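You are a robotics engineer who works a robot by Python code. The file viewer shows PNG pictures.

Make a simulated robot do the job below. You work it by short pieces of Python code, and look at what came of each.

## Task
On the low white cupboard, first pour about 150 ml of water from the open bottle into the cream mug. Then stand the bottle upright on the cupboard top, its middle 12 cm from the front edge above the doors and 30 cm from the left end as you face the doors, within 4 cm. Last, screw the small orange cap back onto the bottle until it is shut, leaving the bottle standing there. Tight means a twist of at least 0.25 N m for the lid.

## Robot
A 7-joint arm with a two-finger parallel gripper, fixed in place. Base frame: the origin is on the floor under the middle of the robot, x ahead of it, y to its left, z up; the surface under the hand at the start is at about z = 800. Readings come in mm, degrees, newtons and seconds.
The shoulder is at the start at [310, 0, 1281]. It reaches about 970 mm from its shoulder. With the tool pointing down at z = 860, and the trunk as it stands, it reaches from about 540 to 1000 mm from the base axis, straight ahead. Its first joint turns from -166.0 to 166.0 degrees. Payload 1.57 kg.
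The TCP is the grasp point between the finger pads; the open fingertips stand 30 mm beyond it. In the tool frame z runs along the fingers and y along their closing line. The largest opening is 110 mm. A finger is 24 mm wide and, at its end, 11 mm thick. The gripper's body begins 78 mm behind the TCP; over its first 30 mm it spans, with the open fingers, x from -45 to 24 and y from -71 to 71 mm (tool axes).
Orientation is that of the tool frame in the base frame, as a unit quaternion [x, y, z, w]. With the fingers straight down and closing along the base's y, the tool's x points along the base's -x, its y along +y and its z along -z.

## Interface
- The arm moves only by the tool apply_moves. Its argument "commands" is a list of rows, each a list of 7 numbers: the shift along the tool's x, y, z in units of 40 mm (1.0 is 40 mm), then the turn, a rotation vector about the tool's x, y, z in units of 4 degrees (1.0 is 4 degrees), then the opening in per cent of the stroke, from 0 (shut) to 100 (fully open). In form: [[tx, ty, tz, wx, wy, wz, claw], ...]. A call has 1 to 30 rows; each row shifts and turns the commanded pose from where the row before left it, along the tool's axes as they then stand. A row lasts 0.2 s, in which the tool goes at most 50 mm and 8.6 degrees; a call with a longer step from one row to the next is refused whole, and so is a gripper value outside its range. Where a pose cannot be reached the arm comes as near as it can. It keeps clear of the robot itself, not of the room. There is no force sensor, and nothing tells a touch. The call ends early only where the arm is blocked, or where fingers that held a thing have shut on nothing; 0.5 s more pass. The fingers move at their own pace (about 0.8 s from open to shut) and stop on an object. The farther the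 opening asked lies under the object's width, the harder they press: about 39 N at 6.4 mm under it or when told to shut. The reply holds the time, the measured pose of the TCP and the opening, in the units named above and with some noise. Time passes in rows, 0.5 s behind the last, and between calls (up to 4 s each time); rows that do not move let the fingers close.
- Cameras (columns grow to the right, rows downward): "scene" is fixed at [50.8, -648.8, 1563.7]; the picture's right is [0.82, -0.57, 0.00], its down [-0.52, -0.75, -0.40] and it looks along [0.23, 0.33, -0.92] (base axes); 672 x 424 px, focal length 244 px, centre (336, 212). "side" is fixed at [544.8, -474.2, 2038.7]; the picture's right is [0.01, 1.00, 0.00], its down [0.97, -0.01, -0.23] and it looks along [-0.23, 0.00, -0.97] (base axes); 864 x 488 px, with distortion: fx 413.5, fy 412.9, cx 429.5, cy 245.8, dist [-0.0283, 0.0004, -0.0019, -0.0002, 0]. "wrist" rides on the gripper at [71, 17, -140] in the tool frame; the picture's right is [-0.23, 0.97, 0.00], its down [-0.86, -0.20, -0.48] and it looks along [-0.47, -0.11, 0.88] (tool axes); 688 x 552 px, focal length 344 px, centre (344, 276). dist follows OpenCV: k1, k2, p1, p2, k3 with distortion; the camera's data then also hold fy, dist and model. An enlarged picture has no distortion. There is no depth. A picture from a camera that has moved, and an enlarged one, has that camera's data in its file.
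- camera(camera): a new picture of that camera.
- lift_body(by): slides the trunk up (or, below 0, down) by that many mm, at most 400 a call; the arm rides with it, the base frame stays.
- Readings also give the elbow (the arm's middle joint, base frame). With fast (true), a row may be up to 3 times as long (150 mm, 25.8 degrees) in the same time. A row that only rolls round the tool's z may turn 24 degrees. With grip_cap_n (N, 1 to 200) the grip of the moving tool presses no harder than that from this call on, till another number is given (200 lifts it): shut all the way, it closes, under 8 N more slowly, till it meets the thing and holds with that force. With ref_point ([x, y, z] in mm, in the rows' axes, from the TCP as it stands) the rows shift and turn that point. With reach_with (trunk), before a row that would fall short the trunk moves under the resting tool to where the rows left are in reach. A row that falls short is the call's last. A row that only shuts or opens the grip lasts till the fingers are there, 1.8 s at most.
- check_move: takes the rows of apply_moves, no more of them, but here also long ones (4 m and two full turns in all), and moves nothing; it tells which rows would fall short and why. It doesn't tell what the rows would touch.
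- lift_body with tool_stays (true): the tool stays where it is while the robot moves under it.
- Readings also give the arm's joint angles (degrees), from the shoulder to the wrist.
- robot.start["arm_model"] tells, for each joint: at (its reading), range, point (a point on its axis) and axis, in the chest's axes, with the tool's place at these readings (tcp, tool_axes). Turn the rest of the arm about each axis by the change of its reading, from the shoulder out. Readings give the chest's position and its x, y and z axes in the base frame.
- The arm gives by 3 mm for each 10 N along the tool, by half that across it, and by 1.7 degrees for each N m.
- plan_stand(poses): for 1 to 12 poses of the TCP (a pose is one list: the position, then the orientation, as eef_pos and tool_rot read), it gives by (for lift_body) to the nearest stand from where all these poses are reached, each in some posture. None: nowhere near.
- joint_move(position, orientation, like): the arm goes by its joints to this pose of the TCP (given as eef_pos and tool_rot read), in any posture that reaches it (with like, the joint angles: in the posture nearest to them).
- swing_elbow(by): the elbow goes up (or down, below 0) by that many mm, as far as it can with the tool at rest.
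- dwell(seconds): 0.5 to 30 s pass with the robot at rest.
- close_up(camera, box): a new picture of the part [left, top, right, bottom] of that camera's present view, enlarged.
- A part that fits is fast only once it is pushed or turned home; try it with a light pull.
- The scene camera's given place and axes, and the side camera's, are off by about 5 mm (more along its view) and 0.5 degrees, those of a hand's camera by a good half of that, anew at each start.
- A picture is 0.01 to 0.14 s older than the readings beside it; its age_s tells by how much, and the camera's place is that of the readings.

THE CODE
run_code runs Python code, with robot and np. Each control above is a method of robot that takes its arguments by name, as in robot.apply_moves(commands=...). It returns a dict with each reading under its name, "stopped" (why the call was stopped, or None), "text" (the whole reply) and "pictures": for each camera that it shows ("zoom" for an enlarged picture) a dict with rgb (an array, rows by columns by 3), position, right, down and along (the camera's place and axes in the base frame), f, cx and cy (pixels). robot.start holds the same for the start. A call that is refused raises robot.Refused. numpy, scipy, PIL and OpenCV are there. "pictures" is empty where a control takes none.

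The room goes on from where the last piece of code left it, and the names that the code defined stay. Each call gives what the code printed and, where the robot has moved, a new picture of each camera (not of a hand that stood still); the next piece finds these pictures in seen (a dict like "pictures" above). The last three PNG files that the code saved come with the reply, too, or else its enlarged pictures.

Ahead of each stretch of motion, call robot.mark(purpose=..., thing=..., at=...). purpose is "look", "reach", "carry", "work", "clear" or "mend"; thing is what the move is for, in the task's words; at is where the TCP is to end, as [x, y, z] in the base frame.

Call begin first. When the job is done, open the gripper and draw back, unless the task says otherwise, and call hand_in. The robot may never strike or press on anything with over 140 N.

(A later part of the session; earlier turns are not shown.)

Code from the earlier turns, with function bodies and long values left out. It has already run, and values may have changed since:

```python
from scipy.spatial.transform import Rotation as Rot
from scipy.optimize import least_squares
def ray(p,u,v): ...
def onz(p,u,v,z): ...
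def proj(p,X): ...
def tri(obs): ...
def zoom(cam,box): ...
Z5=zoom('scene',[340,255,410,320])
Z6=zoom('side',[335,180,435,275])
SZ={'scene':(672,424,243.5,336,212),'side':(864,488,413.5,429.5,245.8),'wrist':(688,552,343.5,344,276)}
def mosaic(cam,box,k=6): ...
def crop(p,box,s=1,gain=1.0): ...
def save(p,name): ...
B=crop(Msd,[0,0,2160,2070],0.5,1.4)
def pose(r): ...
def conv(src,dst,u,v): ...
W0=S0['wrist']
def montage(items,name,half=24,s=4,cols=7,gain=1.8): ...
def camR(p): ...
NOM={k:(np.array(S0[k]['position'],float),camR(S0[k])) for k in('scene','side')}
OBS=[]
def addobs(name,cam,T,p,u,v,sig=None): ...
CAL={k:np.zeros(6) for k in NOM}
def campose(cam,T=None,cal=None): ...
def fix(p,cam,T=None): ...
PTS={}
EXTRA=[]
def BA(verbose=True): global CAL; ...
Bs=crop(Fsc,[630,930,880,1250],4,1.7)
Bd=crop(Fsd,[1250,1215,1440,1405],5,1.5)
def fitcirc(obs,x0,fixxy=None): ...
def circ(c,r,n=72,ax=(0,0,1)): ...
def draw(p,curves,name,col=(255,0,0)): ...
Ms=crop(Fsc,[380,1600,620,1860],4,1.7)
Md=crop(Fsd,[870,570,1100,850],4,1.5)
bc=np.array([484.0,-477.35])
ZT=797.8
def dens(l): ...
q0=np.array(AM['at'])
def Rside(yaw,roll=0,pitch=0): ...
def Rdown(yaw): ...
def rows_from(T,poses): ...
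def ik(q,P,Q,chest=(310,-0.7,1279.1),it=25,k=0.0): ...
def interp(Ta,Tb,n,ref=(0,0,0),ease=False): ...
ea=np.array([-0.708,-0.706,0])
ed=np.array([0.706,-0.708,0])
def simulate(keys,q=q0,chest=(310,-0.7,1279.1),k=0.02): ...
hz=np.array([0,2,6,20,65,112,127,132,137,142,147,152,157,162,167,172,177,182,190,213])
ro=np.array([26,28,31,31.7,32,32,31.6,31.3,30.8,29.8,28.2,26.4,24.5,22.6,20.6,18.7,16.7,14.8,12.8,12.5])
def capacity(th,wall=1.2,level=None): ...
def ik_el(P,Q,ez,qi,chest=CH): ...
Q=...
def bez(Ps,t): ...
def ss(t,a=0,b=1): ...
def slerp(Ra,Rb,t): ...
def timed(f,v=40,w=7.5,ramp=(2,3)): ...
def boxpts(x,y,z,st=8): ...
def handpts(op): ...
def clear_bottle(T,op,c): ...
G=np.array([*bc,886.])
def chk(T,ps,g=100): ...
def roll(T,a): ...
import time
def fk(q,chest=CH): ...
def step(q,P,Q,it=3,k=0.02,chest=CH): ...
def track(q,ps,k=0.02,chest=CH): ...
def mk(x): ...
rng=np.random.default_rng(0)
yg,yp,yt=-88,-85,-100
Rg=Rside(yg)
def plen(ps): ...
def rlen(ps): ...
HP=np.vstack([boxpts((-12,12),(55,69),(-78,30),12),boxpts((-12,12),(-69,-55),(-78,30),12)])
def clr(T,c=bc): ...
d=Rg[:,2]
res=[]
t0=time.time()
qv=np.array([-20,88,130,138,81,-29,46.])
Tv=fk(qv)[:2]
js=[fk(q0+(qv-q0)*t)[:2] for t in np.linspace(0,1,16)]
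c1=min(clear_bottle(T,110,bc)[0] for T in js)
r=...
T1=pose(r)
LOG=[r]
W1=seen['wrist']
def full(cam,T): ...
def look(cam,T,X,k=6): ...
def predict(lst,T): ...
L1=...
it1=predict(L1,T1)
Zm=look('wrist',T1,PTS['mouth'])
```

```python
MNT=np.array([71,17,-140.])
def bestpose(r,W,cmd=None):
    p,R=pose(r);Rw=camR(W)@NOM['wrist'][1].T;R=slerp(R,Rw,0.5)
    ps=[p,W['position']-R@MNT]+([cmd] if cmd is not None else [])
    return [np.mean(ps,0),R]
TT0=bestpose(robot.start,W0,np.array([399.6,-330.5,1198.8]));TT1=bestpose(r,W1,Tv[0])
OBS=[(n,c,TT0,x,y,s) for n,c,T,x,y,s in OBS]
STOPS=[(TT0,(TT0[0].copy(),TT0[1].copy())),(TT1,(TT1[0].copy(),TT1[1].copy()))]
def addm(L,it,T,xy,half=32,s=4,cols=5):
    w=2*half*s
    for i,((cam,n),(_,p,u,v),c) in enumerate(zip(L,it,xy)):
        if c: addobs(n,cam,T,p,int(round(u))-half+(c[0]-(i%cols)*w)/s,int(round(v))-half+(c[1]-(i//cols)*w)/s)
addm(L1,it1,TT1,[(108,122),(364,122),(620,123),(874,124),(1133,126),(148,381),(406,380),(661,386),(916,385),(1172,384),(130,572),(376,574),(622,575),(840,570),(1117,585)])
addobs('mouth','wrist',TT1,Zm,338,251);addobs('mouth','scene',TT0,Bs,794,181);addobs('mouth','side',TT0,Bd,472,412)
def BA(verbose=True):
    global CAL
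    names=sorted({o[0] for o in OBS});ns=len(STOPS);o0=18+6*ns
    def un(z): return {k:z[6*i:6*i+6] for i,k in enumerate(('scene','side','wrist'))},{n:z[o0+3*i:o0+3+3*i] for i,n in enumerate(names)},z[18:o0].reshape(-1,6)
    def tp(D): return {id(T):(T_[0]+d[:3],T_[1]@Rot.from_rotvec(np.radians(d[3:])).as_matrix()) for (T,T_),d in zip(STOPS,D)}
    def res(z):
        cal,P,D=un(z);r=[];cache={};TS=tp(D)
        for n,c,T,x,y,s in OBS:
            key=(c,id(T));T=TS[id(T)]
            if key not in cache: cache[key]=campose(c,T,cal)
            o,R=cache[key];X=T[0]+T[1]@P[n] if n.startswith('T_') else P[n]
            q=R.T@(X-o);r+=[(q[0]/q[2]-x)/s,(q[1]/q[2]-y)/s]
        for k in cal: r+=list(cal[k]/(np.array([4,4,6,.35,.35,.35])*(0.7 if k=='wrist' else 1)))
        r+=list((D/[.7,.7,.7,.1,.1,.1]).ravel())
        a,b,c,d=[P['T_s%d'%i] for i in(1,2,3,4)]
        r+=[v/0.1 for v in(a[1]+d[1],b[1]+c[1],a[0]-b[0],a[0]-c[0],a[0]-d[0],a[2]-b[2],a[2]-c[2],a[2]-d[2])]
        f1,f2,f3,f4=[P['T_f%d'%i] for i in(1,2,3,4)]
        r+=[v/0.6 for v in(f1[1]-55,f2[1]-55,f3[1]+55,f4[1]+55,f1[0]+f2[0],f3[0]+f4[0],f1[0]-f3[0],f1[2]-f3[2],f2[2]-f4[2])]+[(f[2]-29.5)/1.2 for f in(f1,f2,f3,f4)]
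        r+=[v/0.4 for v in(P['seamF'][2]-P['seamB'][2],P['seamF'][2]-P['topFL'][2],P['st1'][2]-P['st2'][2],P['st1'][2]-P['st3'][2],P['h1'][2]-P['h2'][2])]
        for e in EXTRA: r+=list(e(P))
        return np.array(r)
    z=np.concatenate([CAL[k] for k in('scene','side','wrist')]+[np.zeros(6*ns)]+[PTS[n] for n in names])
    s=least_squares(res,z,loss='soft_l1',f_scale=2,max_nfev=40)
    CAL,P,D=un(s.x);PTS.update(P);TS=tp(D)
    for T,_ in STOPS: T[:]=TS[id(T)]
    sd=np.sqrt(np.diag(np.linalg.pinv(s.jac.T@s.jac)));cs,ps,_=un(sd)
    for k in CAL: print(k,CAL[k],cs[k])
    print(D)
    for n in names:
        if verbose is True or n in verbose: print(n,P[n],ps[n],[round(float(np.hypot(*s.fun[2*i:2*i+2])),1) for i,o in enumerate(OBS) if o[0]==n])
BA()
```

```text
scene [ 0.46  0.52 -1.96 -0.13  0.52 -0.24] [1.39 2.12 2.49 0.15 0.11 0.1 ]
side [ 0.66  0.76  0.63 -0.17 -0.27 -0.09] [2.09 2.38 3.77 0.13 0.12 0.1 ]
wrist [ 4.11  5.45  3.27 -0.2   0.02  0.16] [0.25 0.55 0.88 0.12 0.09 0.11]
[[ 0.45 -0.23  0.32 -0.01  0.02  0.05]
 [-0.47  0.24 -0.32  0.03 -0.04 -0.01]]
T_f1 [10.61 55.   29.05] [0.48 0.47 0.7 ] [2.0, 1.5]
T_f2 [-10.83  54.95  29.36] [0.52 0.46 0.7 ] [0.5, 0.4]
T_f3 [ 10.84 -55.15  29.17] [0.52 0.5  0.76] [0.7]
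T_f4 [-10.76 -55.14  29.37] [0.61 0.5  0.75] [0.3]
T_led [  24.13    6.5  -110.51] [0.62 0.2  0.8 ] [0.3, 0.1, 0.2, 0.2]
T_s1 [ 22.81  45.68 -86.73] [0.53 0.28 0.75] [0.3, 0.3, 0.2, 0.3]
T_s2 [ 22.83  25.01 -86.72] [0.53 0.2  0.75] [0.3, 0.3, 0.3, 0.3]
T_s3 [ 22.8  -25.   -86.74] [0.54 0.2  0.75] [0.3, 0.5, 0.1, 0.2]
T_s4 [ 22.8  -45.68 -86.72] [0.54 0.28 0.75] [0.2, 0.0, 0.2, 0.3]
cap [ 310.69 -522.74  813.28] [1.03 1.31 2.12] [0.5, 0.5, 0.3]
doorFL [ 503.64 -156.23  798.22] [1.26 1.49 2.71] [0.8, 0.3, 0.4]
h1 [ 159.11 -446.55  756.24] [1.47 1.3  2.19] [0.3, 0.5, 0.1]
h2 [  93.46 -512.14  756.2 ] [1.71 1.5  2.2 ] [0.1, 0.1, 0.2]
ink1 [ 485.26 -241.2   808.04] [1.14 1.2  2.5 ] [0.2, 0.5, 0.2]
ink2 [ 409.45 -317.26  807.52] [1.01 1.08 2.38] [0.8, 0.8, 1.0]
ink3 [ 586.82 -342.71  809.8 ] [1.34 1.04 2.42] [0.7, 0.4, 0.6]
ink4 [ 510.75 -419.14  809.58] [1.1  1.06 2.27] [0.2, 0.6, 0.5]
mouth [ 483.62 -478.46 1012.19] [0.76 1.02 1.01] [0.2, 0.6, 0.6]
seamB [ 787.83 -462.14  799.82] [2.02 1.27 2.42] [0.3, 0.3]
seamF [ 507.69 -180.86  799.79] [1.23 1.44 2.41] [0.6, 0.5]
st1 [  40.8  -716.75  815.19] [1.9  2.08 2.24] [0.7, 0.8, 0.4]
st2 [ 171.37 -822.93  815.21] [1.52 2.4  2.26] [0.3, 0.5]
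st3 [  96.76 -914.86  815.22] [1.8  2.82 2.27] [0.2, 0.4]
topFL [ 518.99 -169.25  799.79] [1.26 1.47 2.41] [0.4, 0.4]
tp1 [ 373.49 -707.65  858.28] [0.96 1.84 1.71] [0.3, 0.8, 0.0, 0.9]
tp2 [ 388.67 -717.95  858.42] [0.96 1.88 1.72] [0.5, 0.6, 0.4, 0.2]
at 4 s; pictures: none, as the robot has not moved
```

```python
ZT=800.;bc=np.array([483.6,-478.5]);G=np.array([*bc,888.]);d=Rg[:,2]
mug=np.array([174.2,-655.5,898.7]);TG=PTS['topFL']+297*ea+115*ed;Gt=np.array([*TG[:2],888.])
CMD=(Tv[0].copy(),Rot.from_matrix(Tv[1]).as_matrix())
def go(ps,g,**kw):
    global CMD,r,Q
    gs=[g]*len(ps) if np.isscalar(g) else g
    r=robot.apply_moves(commands=rows_from(CMD,[(p,q,x) for (p,q),x in zip(ps,gs)]),**kw);CMD=ps[-1];LOG.append(r)
    p,R=pose(r);Q=np.array(r['joint angles'])
    print('t',r['time_s'],'stopped',r['stopped'],'pos',p,'err',p-CMD[0],'rot err',np.degrees(Rot.from_matrix(CMD[1].T@R).as_rotvec()),'open',r['opening'],'q',Q,'elbow',r['elbow'],'chest',r['chest position'])
    return r
def f(t): return bez([CMD[0],CMD[0]+[20,0,-90],G-100*d+[0,0,0],G],t),slerp(CMD[1],Rg,min(1,t/0.45))
P2=timed(f,36,6,ramp=(2,4));Q=np.array(r['joint angles'])
qs=track(Q,P2,k=0);cl=[clear_bottle(T,110,bc) for T in P2];print(cl,qs[-1],qs.max(0))
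u=Rside(yp)[:,1];Rt=Rside(yt)
rest=[(G+[0,0,40],Rg),(mug-150*u+[0,0,40],Rside(yp,40)),(mug-136*u+[0,0,25],Rside(yp,90)),(mug-150*u+[0,0,40],Rside(yp,40)),(Gt,Rt),(Gt-70*Rt[:,2]+[0,0,20],Rt)]
c=chk(CMD,P2+rest);print(c)
if c.startswith('every') and min(x[0] for x in cl)>=18: go(P2,100)
```

```text
[(57, 211), (43, 188), (45, 154), (49, 122), (39, 90), (31, 59), (24, 41), (23, 35), (23, 33), (23, 33)] [-12.21  55.66 134.53 107.91  80.98 -38.79  52.95] [-12.21  84.58 142.43 137.38  83.17 -28.14  59.78]
every row is in reach
t 6.2 stopped None pos [ 485.7 -478.3  885.8] err [ 2.1  0.2 -2.2] rot err [-0.05  0.23  0.11] open 110.3 q [-12.5  55.3 134.6 107.6  81.7 -38.7  52.7] elbow [609.0, 38.3, 1042.8] chest [310.8, -0.0, 1280.0]
at 6 s; pictures: scene, wrist, side
```

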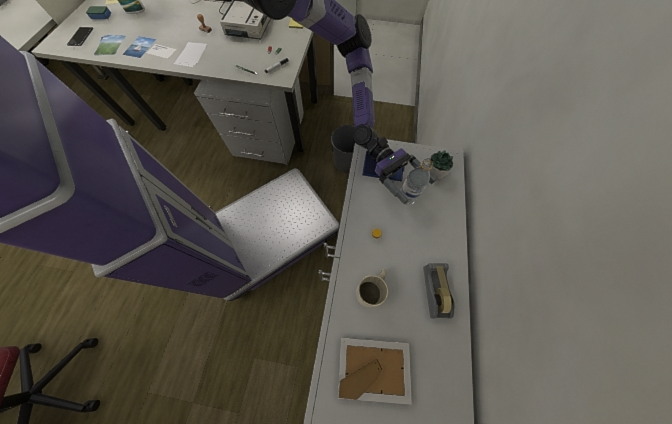

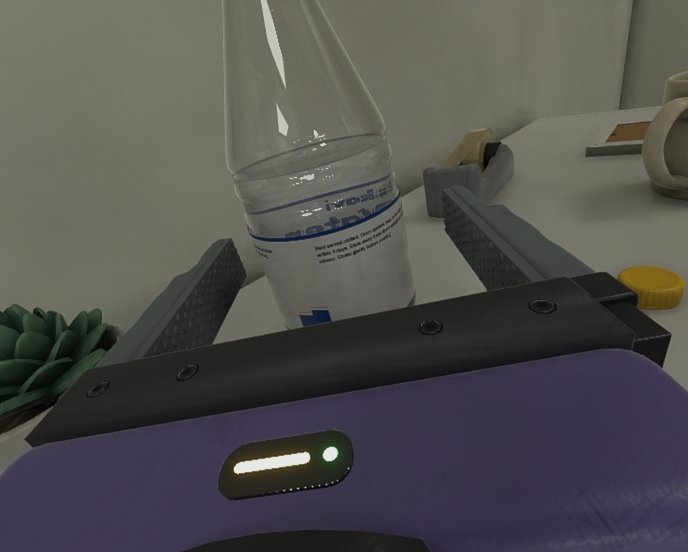

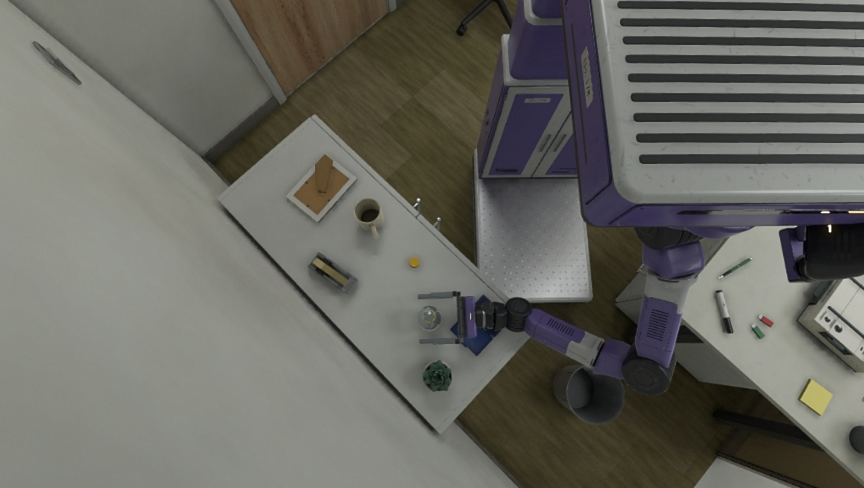

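```python
def newstop():
    T=bestpose(r,robot.camera(camera='wrist')['pictures']['wrist'],CMD[0]);STOPS.append((T,(T[0].copy(),T[1].copy())));return T
print(seen['wrist']['position']-CMD[1]@MNT,fk(Q,np.array([310.3,0,1280]))[0])
TT2=newstop();W2=seen['wrist']
L2=[(c,n) for c in('scene','side') for n in('T_s1','T_s2','T_s3','T_s4','T_led')]+[('wrist',n) for n in('tp1','tp2','st2','st3')]
it2=predict(L2,TT2);montage(it2,'a.png',half=32,s=4,cols=5,gain=2.2)
Zc=look('wrist',TT2,PTS['cap']-[0,0,7]);draw(Zc,[circ([311,-523,813.5],15.1),circ([311,-523,800],15.5)],'b.png')
Zs=look('side',TT2,G);draw(Zs,[circ([*bc,1012.2],12.4),circ([*bc,900],32.3)],'c.png')
```

```text
[ 484.68 -476.62  886.2 ] [ 484.14 -477.16  887.3 ]
at 6 s; pictures: a.png, b.png, c.png
```

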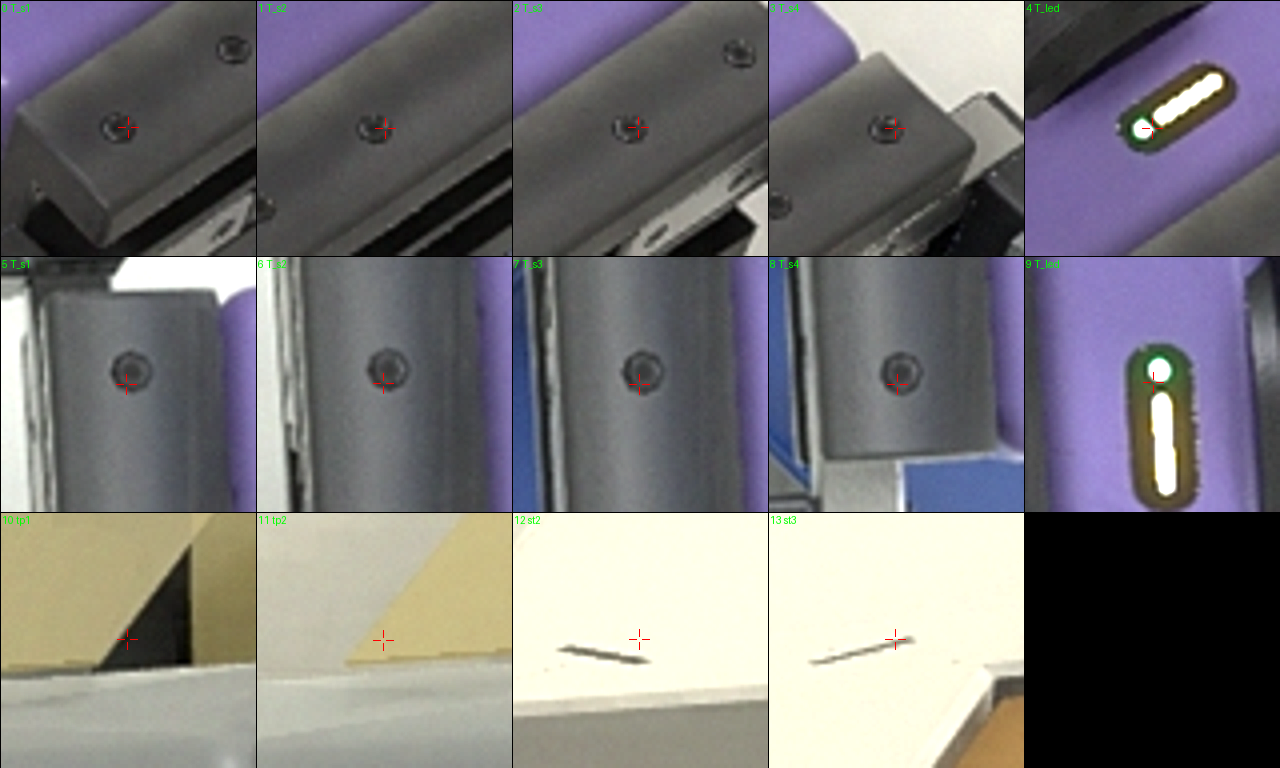

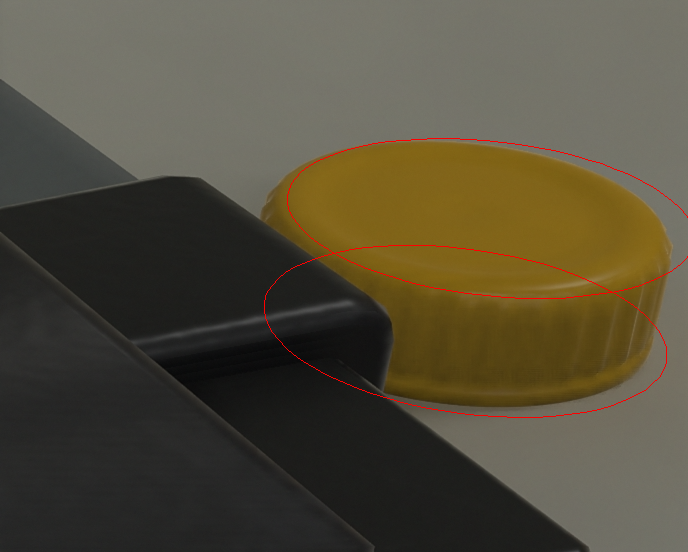

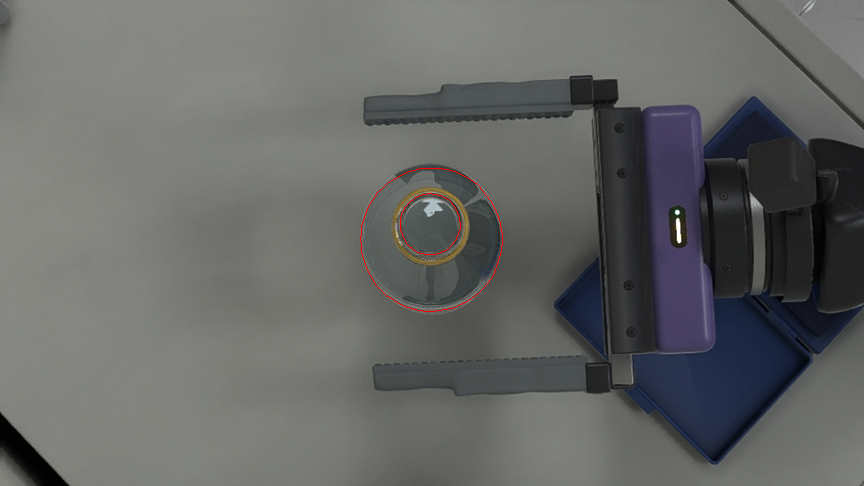

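```python
addm(L2,it2,TT2,[(118,128),(374,129),(629,128),(886,129),(1142,129),(131,372),(388,370),(643,372),(901,373),(1159,370),(97,659),(349,657),(604,655),(863,651)])
BA(['mouth','cap','topFL','seamB'])
print('bottle in tool',TT2[1].T@(PTS['mouth']-TT2[0]))
robot.mark(purpose='reach',thing='open bottle',at=[float(x) for x in G])
go([CMD],0,grip_cap_n=22)
FB=fix(B,'side');DISP=np.array([onz(FB,u_,v_,825) for u_,v_ in((460,541),(428,586),(307,499),(341,456))]);print(DISP)
print('handle',tri([(fix(Ms,'scene'),700,200),(fix(Md,'side'),555,800)]),tri([(fix(Ms,'scene'),775,65),(fix(Md,'side'),640,1030)]))
```

```text
scene [ 0.31  1.19 -2.85 -0.1   0.55 -0.26] [1.29 1.94 1.82 0.13 0.1  0.09]
side [ 0.44  0.39 -1.14 -0.21 -0.27 -0.1 ] [2.   2.29 2.72 0.12 0.11 0.09]
wrist [ 4.14  5.54  2.96 -0.22  0.01  0.17] [0.23 0.52 0.77 0.11 0.08 0.1 ]
[[ 0.65 -0.21  0.3  -0.02  0.    0.04]
 [-0.01  0.07 -0.34  0.04 -0.05  0.  ]
 [-0.64  0.18 -0.    0.    0.01  0.  ]]
cap [ 311.11 -523.13  812.46] [0.82 1.03 1.63] [0.5, 0.5, 0.3]
mouth [ 484.25 -478.75 1011.92] [0.59 0.84 0.75] [0.2, 0.5, 0.6]
seamB [ 789.25 -462.35  799.32] [1.44 1.04 1.83] [0.4, 0.3]
topFL [ 519.79 -168.96  799.28] [1.04 1.29 1.82] [0.4, 0.4]
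bottle in tool [125.08  -0.34   1.5 ]
t 9.4 stopped None pos [ 486.2 -477.9  885.8] err [ 2.6  0.6 -2.2] rot err [ 0.18  0.11 -0.46] open 60.4 q [-12.5  55.5 134.5 107.6  81.6 -38.5  52.2] elbow [606.6, 40.9, 1038.2] chest [310.8, -0.1, 1279.9]
[[ 367.1  -688.31  825.  ]
 [ 411.23 -718.24  825.  ]
 [ 323.85 -842.    825.  ]
 [ 280.33 -810.48  825.  ]]
handle (array([ 223.34, -639.8 ,  881.24]), [0.4, 0.4]) (array([ 246.48, -632.07,  858.67]), [0.3, 0.3])
at 9 s; pictures: scene, wrist, side
```

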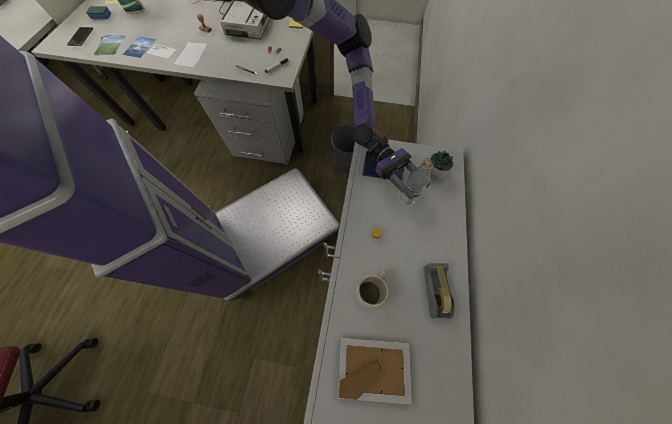

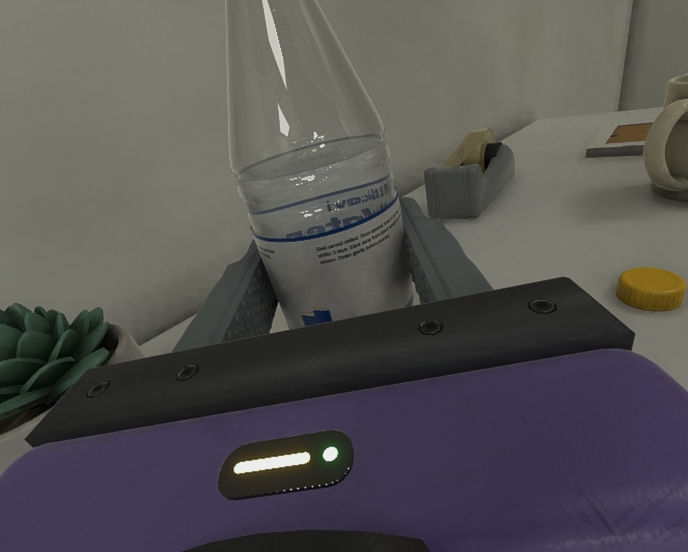

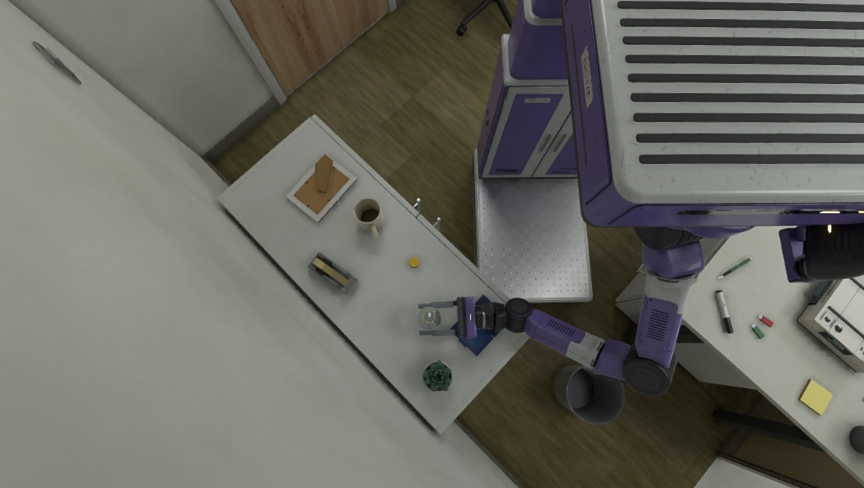

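```python
ZT=799.5
F5,F6=fix(Z5,'scene'),fix(Z6,'side')
mr=fitcirc([(F5,[(235,225),(325,325),(413,240),(312,139),(260,290)]),(F6,[(342,96),(279,158),(405,158),(342,217)])],[170,-650,900,36])[0]
mb=fitcirc([(fix(Ms,'scene'),[(172,438),(250,383),(350,362),(480,395),(570,470),(625,570),(644,680),(620,780),(560,865)]),(fix(Md,'side'),[(250,590),(275,485),(340,395),(430,343),(520,329),(620,348),(700,398)])],[170,-650,810,36])[0]
print(mr,mb);mug=mr[:3]
yp=-83;u=Rside(yp)[:,1];LIP=np.array([125,12,1.5])
def pourT(th):
    R=Rside(yp,th);return mug-u*np.interp(th,[60,75,80],[20,13,13])+[0,0,np.interp(th,[60,68,78,85],[45,35,24,20])]-R@LIP,R
BP=np.vstack([circ([h-87.5,0,1.5],max(np.interp(h,hz,ro),16.5 if 192<h<203 else 0),24,(1,0,0)) for h in np.arange(0,214,4)])
from matplotlib.path import Path as _Pth
```

```text
[ 174.14 -656.06  897.22   35.85] [ 173.54 -656.66  808.96   33.87]
Traceback (most recent call last):
  File "code26", line 11, in <module>
    from matplotlib.path import Path as _Pth
ModuleNotFoundError: No module named 'matplotlib'
at 9 s; pictures: none, as the robot has not moved
```

```python
def clear_all(T,op=62):
    X=np.vstack([BP,handpts(op)])@T[1].T+T[0]
    dm=np.hypot(np.maximum(np.linalg.norm(X[:,:2]-mug[:2],axis=1)-40,0),np.maximum(X[:,2]-899,0)).min()
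    dh=min(np.linalg.norm(X-h,axis=1).min() for h in([218,-642,878],[232,-637,871],[242,-633,856],[240,-634,835]))-10
    e1=DISP[1,:2]-DISP[0,:2];e2=DISP[3,:2]-DISP[0,:2];l1,l2=np.linalg.norm(e1),np.linalg.norm(e2)
    a=(X[:,:2]-DISP[0,:2])@e1/l1;b=(X[:,:2]-DISP[0,:2])@e2/l2
    dd=np.sqrt((a-a.clip(0,l1))**2+(b-b.clip(0,l2))**2+np.maximum(X[:,2]-np.interp(b,[0,100],[862,890]),0)**2).min()
    return [round(float(x)) for x in(dm,dh,dd,X[:,2].min()-ZT)]
E=pourT(68)
def f(t):
    s=ss(t)
    return bez([G,G+[0,0,75],E[0]+[45,75,35],E[0]],s),Rside(yg+(yp-yg)*s,68*ss(t,0.3,1))
P3=[f(t) for t in np.arange(1,23)/22]
cl=[clear_all(T) for T in P3];print(cl);print([clear_all(pourT(th)) for th in(72,76,80,84,88)])
c=chk(CMD,P3+[pourT(78),pourT(89)],0);print(c,track(Q,P3+[pourT(78),pourT(89)],k=0)[-1])
if c.startswith('every') and np.min(np.array(cl)[:,:3])>=14:
    robot.mark(purpose='carry',thing='open bottle to the cream mug',at=[float(x) for x in E[0]])
    go(P3,0)
    save(look('scene',None,mug+[50,0,20],4),'a.png');save(look('side',None,mug+[90,0,20],4),'b.png')
```

```text
[[263, 224, 192, 2], [263, 224, 192, 6], [262, 224, 192, 12], [260, 222, 191, 18], [256, 220, 189, 25], [249, 215, 185, 32], [240, 207, 179, 38], [229, 197, 171, 42], [215, 183, 160, 44], [199, 168, 147, 44], [180, 150, 134, 43], [159, 132, 119, 41], [139, 113, 106, 39], [121, 94, 91, 37], [105, 76, 77, 36], [85, 62, 64, 35], [66, 50, 52, 33], [49, 41, 43, 30], [35, 29, 35, 28], [25, 21, 30, 26], [19, 17, 26, 26], [16, 16, 25, 25]]
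[[15, 16, 28, 32], [13, 16, 31, 39], [13, 18, 36, 47], [13, 20, 42, 57], [13, 23, 50, 68]]
every row is in reach [ 37.54  57.93 118.91  97.82  45.91 -68.97 158.04]
t 14.8 stopped None pos [ 310.4 -638.8  897.1] err [ 0.8  -0.88  0.58] rot err [ 0.01  0.14 -0.15] open 60.4 q [ 36.1  51.8 116.8  93.1  51.7 -64.5 136.9] elbow [523.5, -196.3, 1030.2] chest [309.9, -0.2, 1279.3]
at 15 s; pictures: scene, wrist, side, a.png, b.png
```

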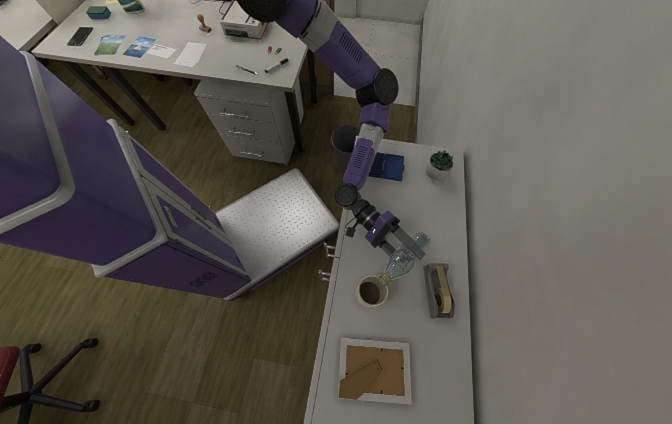

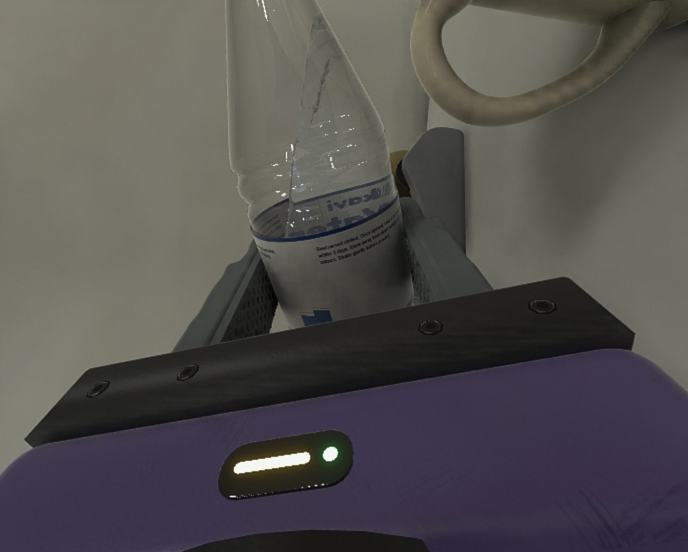

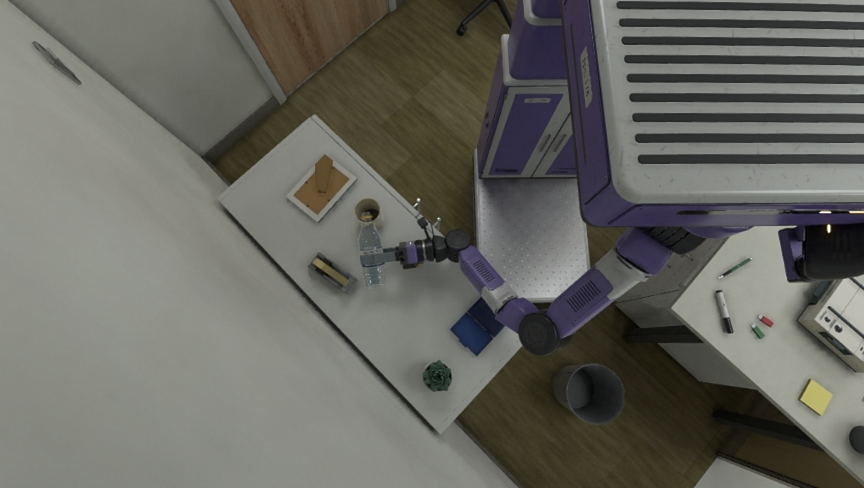

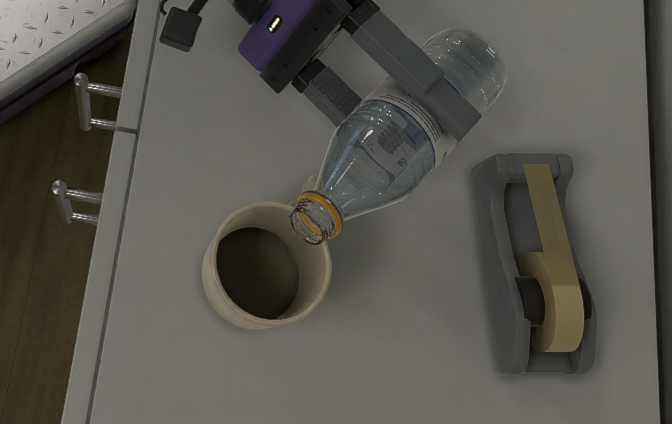

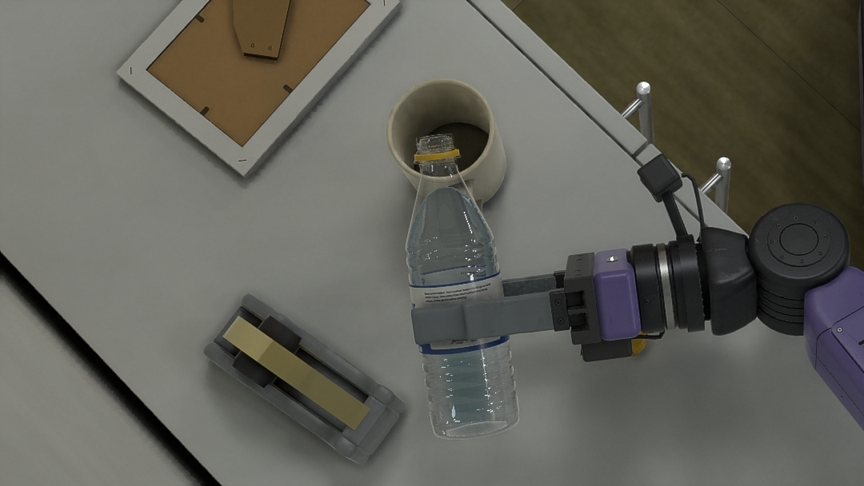

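```python
za,zb=look('scene',None,mug+[50,0,20],4),look('side',None,mug+[90,0,20],4)
Xm=tri([(za,309,228),(zb,434,138)]);print(Xm,CMD[0]+CMD[1]@[125,0,1.5])
assert np.linalg.norm(Xm[0]-(CMD[0]+CMD[1]@[125,0,1.5]))<6
ths=[69,70.7,72.5,74.2,75.6,76.8,77.8,78.7,79.5,80.3,81,81.6,82]
robot.mark(purpose='work',thing='pour water from the bottle into the cream mug',at=[float(x) for x in pourT(85)[0]])
go([pourT(t) for t in ths],0)
def mugr(z): return np.interp(z,[808,897],[34.0,35.8])
def mugvol(z): zz=np.linspace(808,z,50);return float(np.mean(np.pi*mugr(zz)**2)*(z-808)/1e3)
def mugviews():
    global Va,Vb
    a=look('scene',None,mug+[0,0,-10]);b=look('side',None,mug+[0,0,-10])
    c=proj(a,mug)[0];Va=crop(a,[c[0]-110,c[1]-110,c[0]+110,c[1]+110],4,1.9)
    c=proj(b,mug)[0];Vb=crop(b,[c[0]-110,c[1]-100,c[0]+110,c[1]+120],4,1.7)
    save(Va,'a.png');save(Vb,'b.png')
mugviews()
```

```text
(array([ 196.37, -653.45,  946.16]), [0.3, 0.3]) [ 194.75 -653.53  943.34]
t 18.2 stopped None pos [ 310.7 -637.4  913.1] err [-0.68  0.3  -0.32] rot err [0.01 0.01 0.2 ] open 60.4 q [ 37.4  55.9 118.5  95.9  47.8 -67.7 150.9] elbow [534.7, -211.0, 1048.6] chest [309.9, -0.2, 1279.3]
at 20 s; pictures: scene, wrist, side, a.png, b.png
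```

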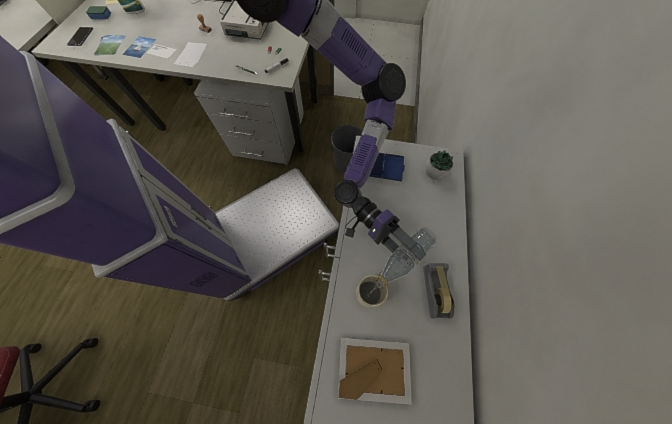

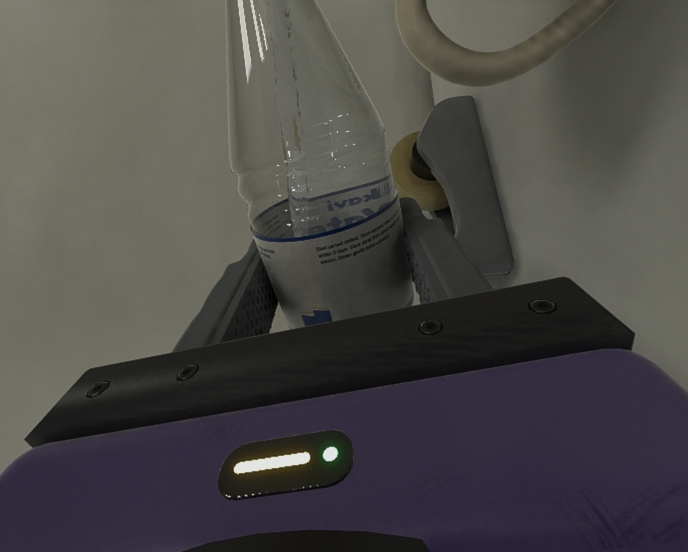

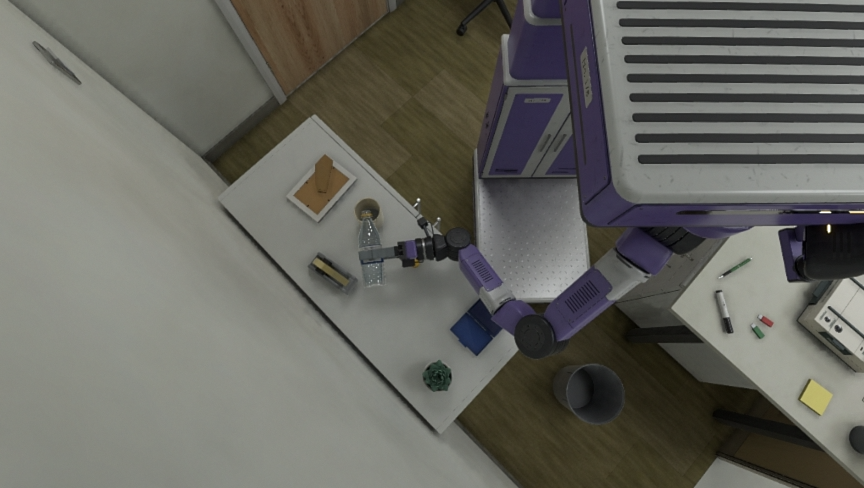

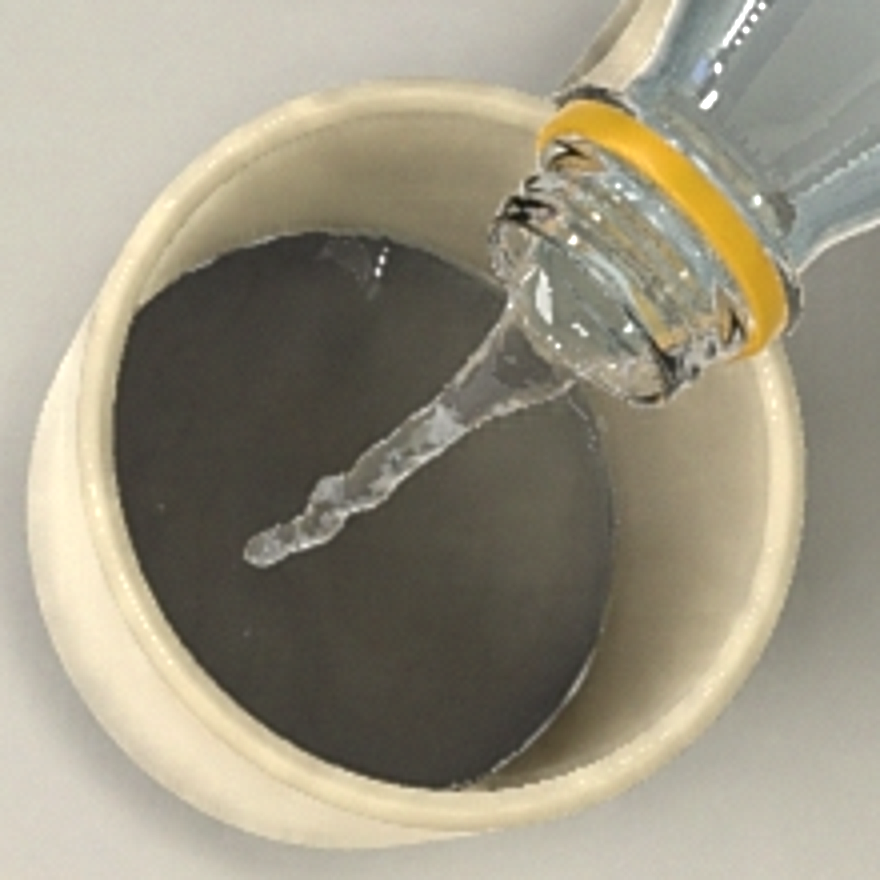

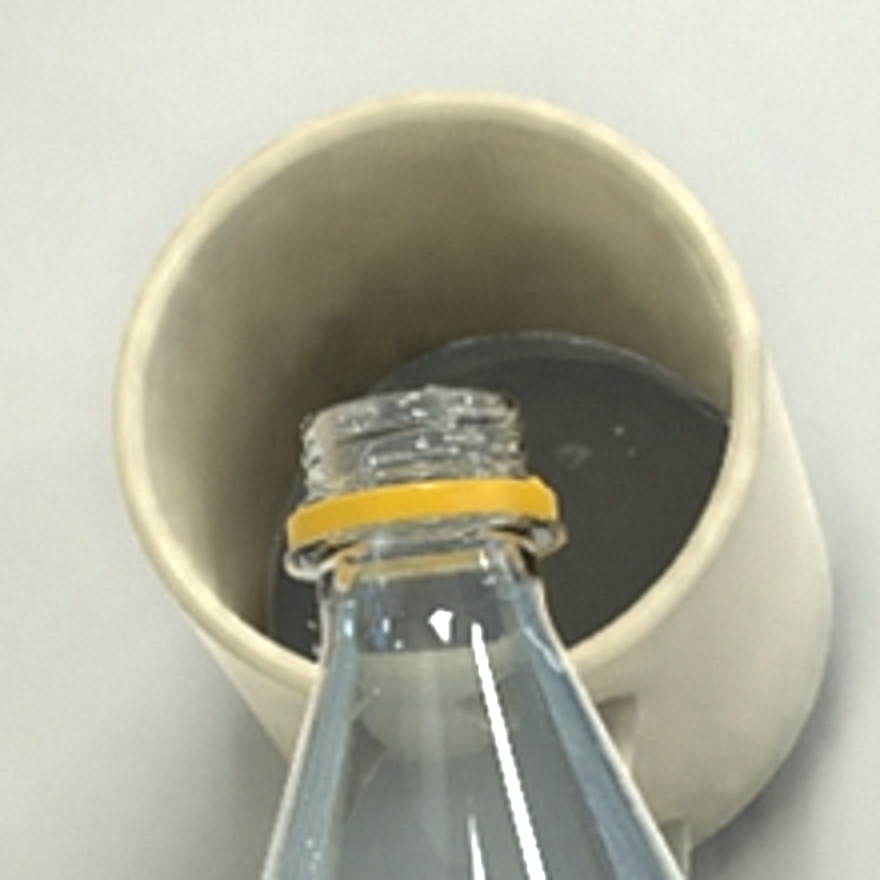

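```python
def level(obs):
    def res(z): 
        c=mb[:2]+(mr[:2]-mb[:2])*(z[0]-mb[2])/(mr[2]-mb[2])
        return [np.linalg.norm(onz(p,u_,v_,z[0])[:2]-c)-mugr(z[0]) for p,l in obs for u_,v_ in l]
    s=least_squares(res,[825.]);return round(s.x[0],1),round(mugvol(s.x[0])),round(float(np.std(s.fun)),2)
print('at 18.2 s',level([(Vb,[(390,375),(450,341),(520,330),(620,345),(700,385)])]))
mugviews()
```

```text
at 18.2 s (np.float64(819.0), 40, 0.27)
at 26 s; pictures: a.png, b.png
```

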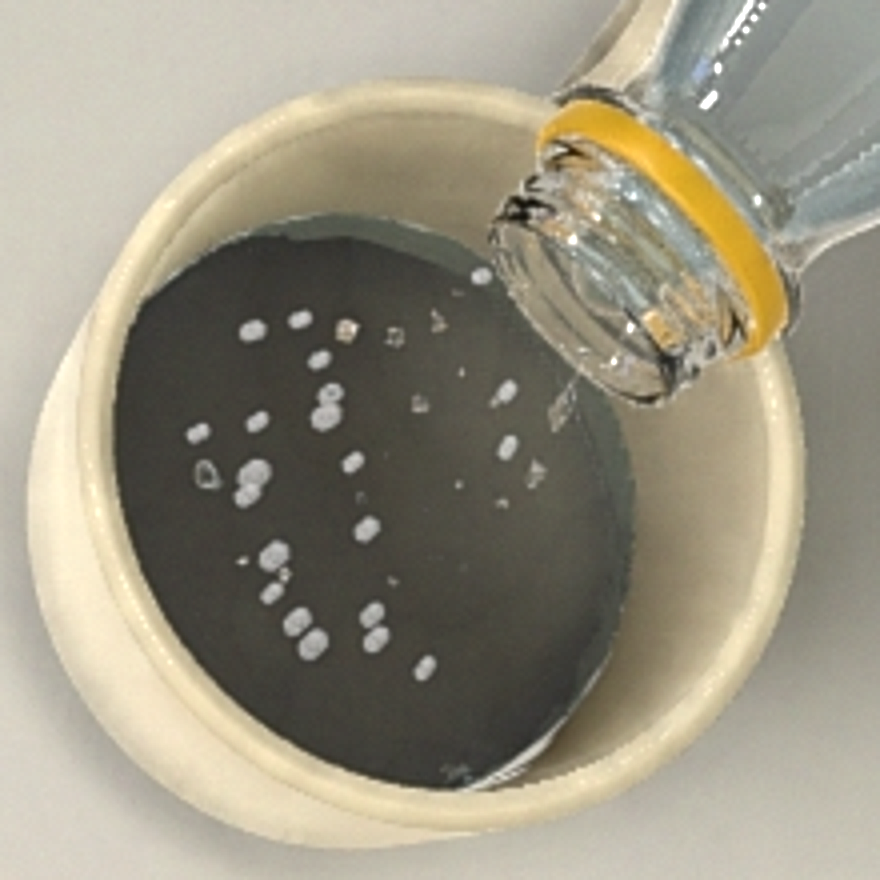

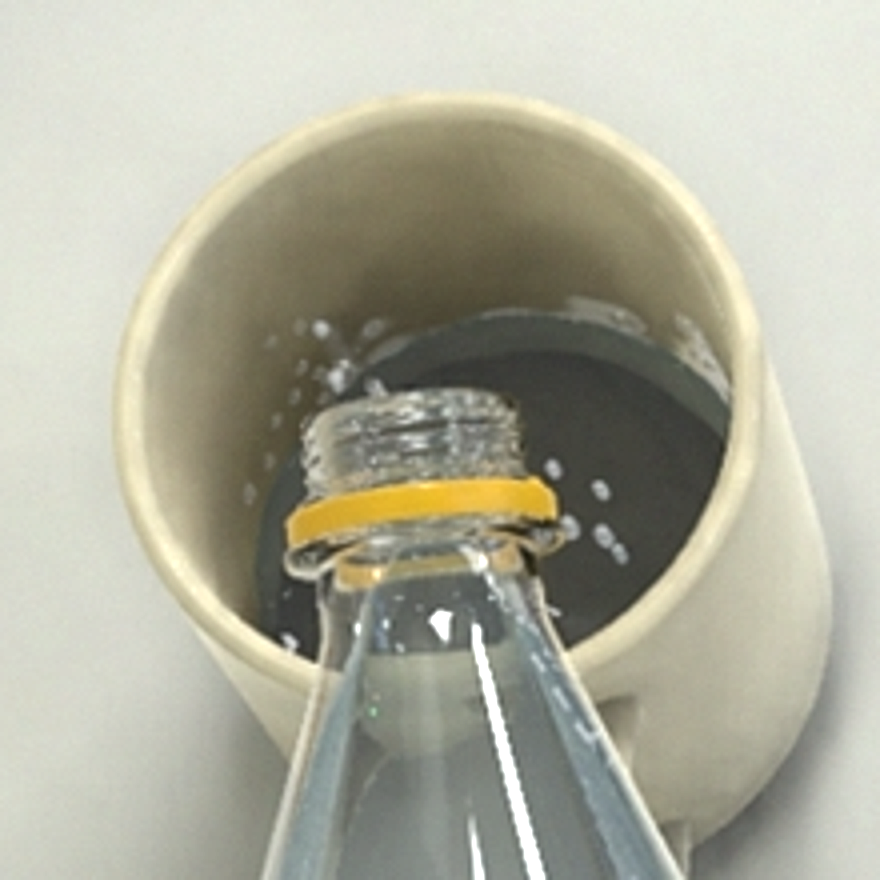

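```python
oa=(Va,[(160,285),(220,240),(290,216),(350,213),(420,223),(470,248),(622,425),(636,500),(630,580),(612,650)])
ob=(Vb,[(253,570),(265,490),(380,360),(440,322),(510,309),(580,316),(660,347),(715,392)])
print(level([oa]),level([ob]),level([oa,ob]),fitcirc([oa,ob],[174,-656,825,34]))
print('floor',level([(fix(Ms,'scene'),[(172,438),(250,383),(350,362),(480,395),(570,470),(625,570),(644,680),(620,780),(560,865)])]),level([(fix(Md,'side'),[(250,590),(275,485),(340,395),(430,343),(520,329),(620,348),(700,398)])]))
print('rim in',fitcirc([(fix(Ms,'scene'),[(149,560),(170,430),(250,315),(350,252),(450,238),(600,275),(720,370),(790,490),(803,620),(760,770),(650,880),(480,914),(330,870),(210,750),(160,650)]),(fix(Md,'side'),[(118,380),(160,220),(280,115),(420,83),(570,120),(680,240),(708,370),(670,510),(560,615),(400,657),(250,610),(150,500)])],[174,-656,897,35]))
```

```text
(np.float64(826.3), 67, 0.21) (np.float64(826.5), 68, 0.43) (np.float64(826.4), 68, 0.33) (array([ 173.81, -656.51,  828.13,   34.  ]), 0.3)
floor (np.float64(808.0), 0, 0.16) (np.float64(808.5), 2, 0.17)
rim in (array([ 173.68, -656.36,  897.57,   35.86]), 0.37)
at 26 s; pictures: none, as the robot has not moved
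```

```python
go([pourT(t) for t in(82.6,83.3,84,84.6,85.1,85.5)],0)
r=robot.dwell(seconds=3);print(r['time_s'])
mugviews()
```

```text
t 32.1 stopped None pos [ 310.9 -638.7  919.4] err [-0.58 -1.01  0.03] rot err [ 0.2  -0.05 -0.3 ] open 60.4 q [ 37.5  57.1 118.9  96.9  46.9 -68.5 154. ] elbow [537.5, -215.7, 1058.2] chest [309.9, -0.2, 1279.3]
35.6
at 37 s; pictures: scene, wrist, side, a.png, b.png
```

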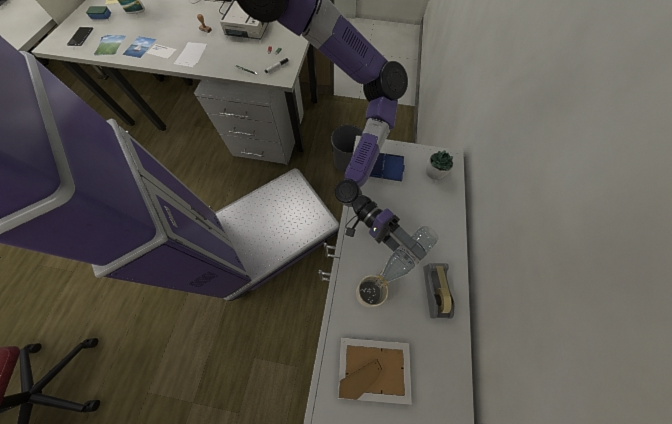

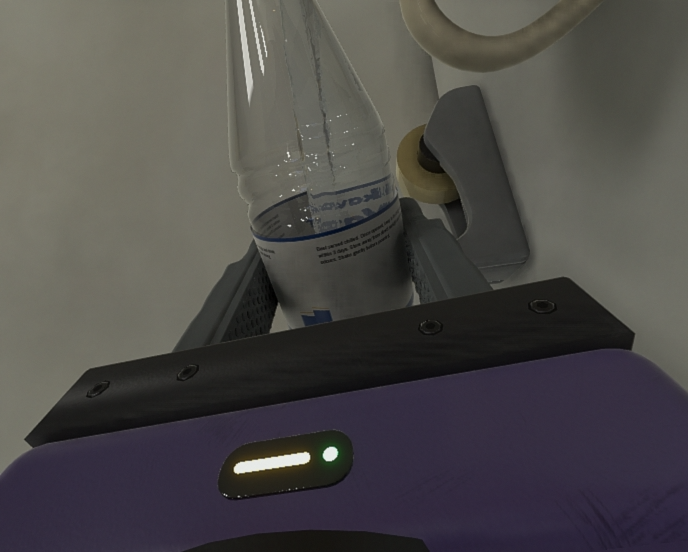

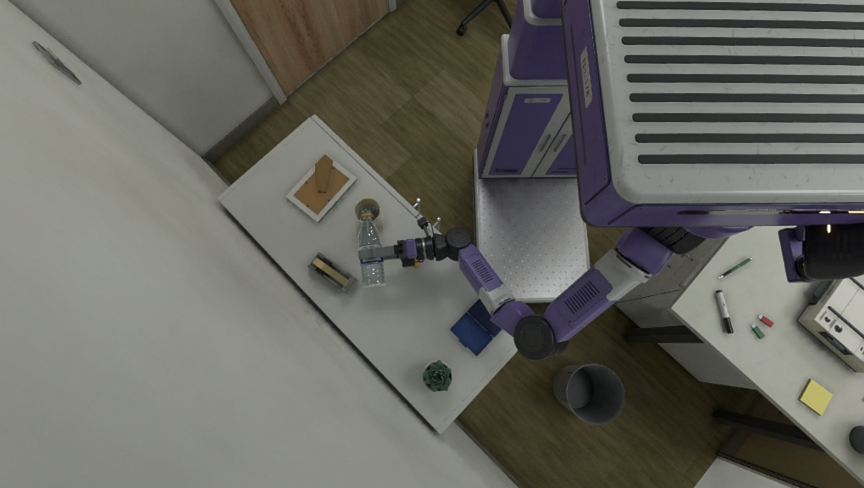

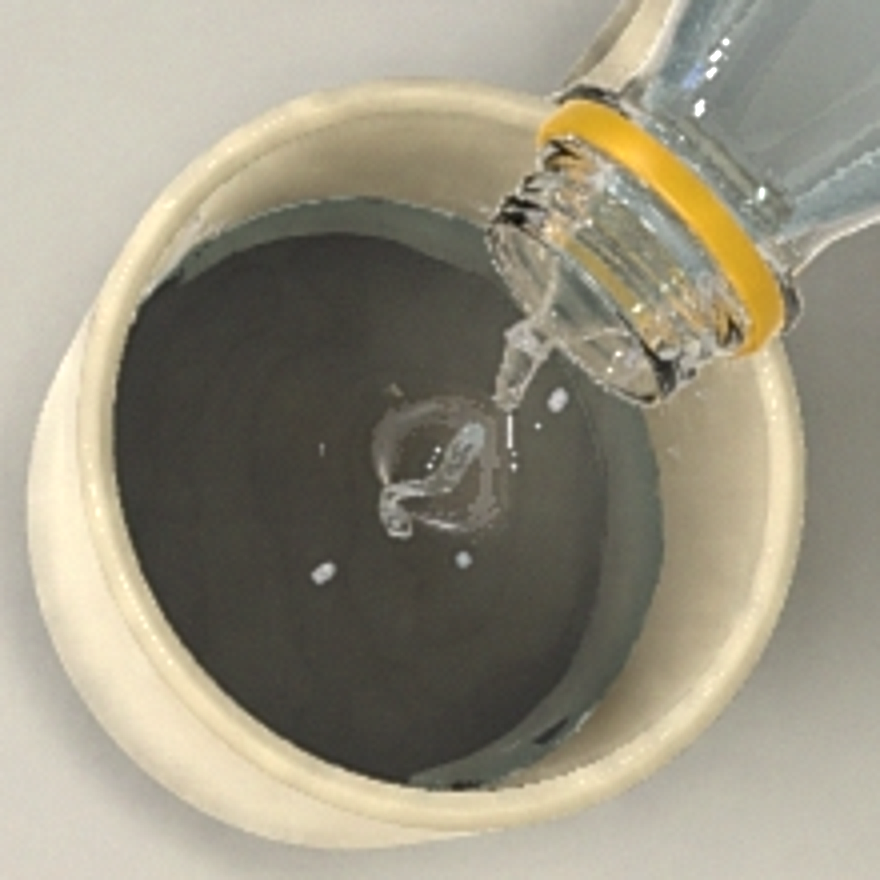

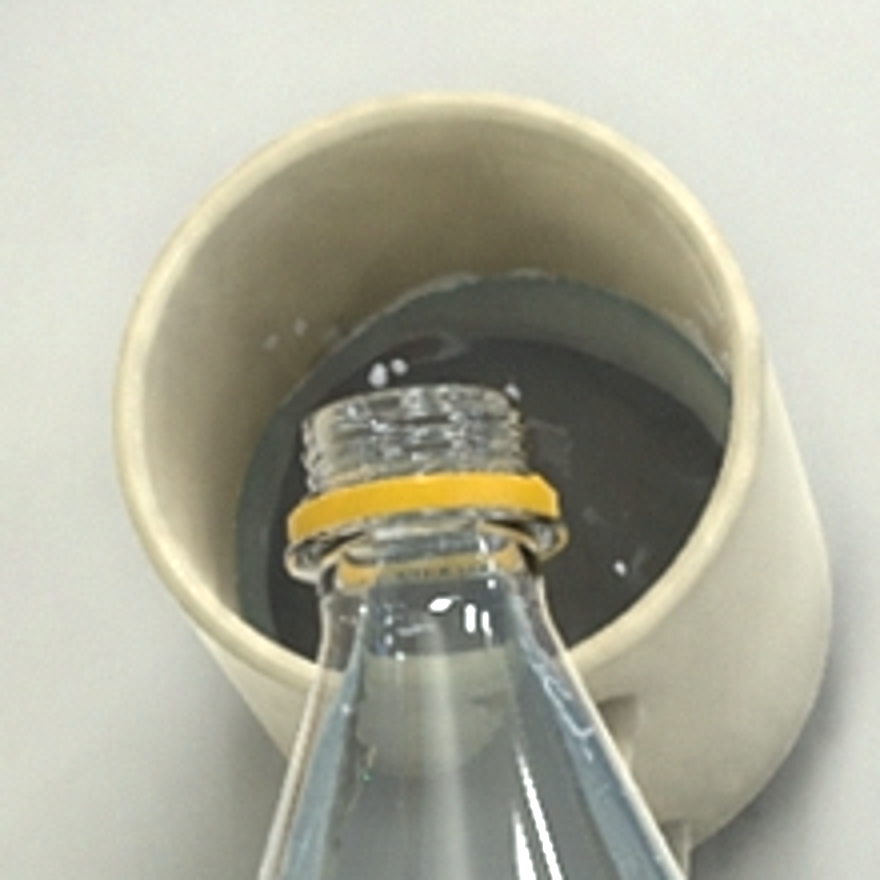

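```python
oa=(Va,[(200,240),(270,209),(360,197),(430,206),(480,222),(652,425),(664,510),(655,590),(625,665),(580,730)])
ob=(Vb,[(236,560),(243,480),(275,405),(330,345),(400,298),(490,276),(580,285),(660,318),(715,368)])
print(level([oa]),level([ob]),level([oa,ob]),fitcirc([oa,ob],[174,-656,825,34]))
print(np.degrees(Rot.from_matrix(CMD[1].T@pose(r)[1]).as_rotvec()))
mugviews()
```

```text
(np.float64(840.7), 121, 0.29) (np.float64(840.0), 118, 0.21) (np.float64(840.2), 119, 0.27) (array([ 173.91, -656.62,  840.65,   34.53]), 0.22)
[ 0.2  -0.05 -0.3 ]
at 43 s; pictures: a.png, b.png
```

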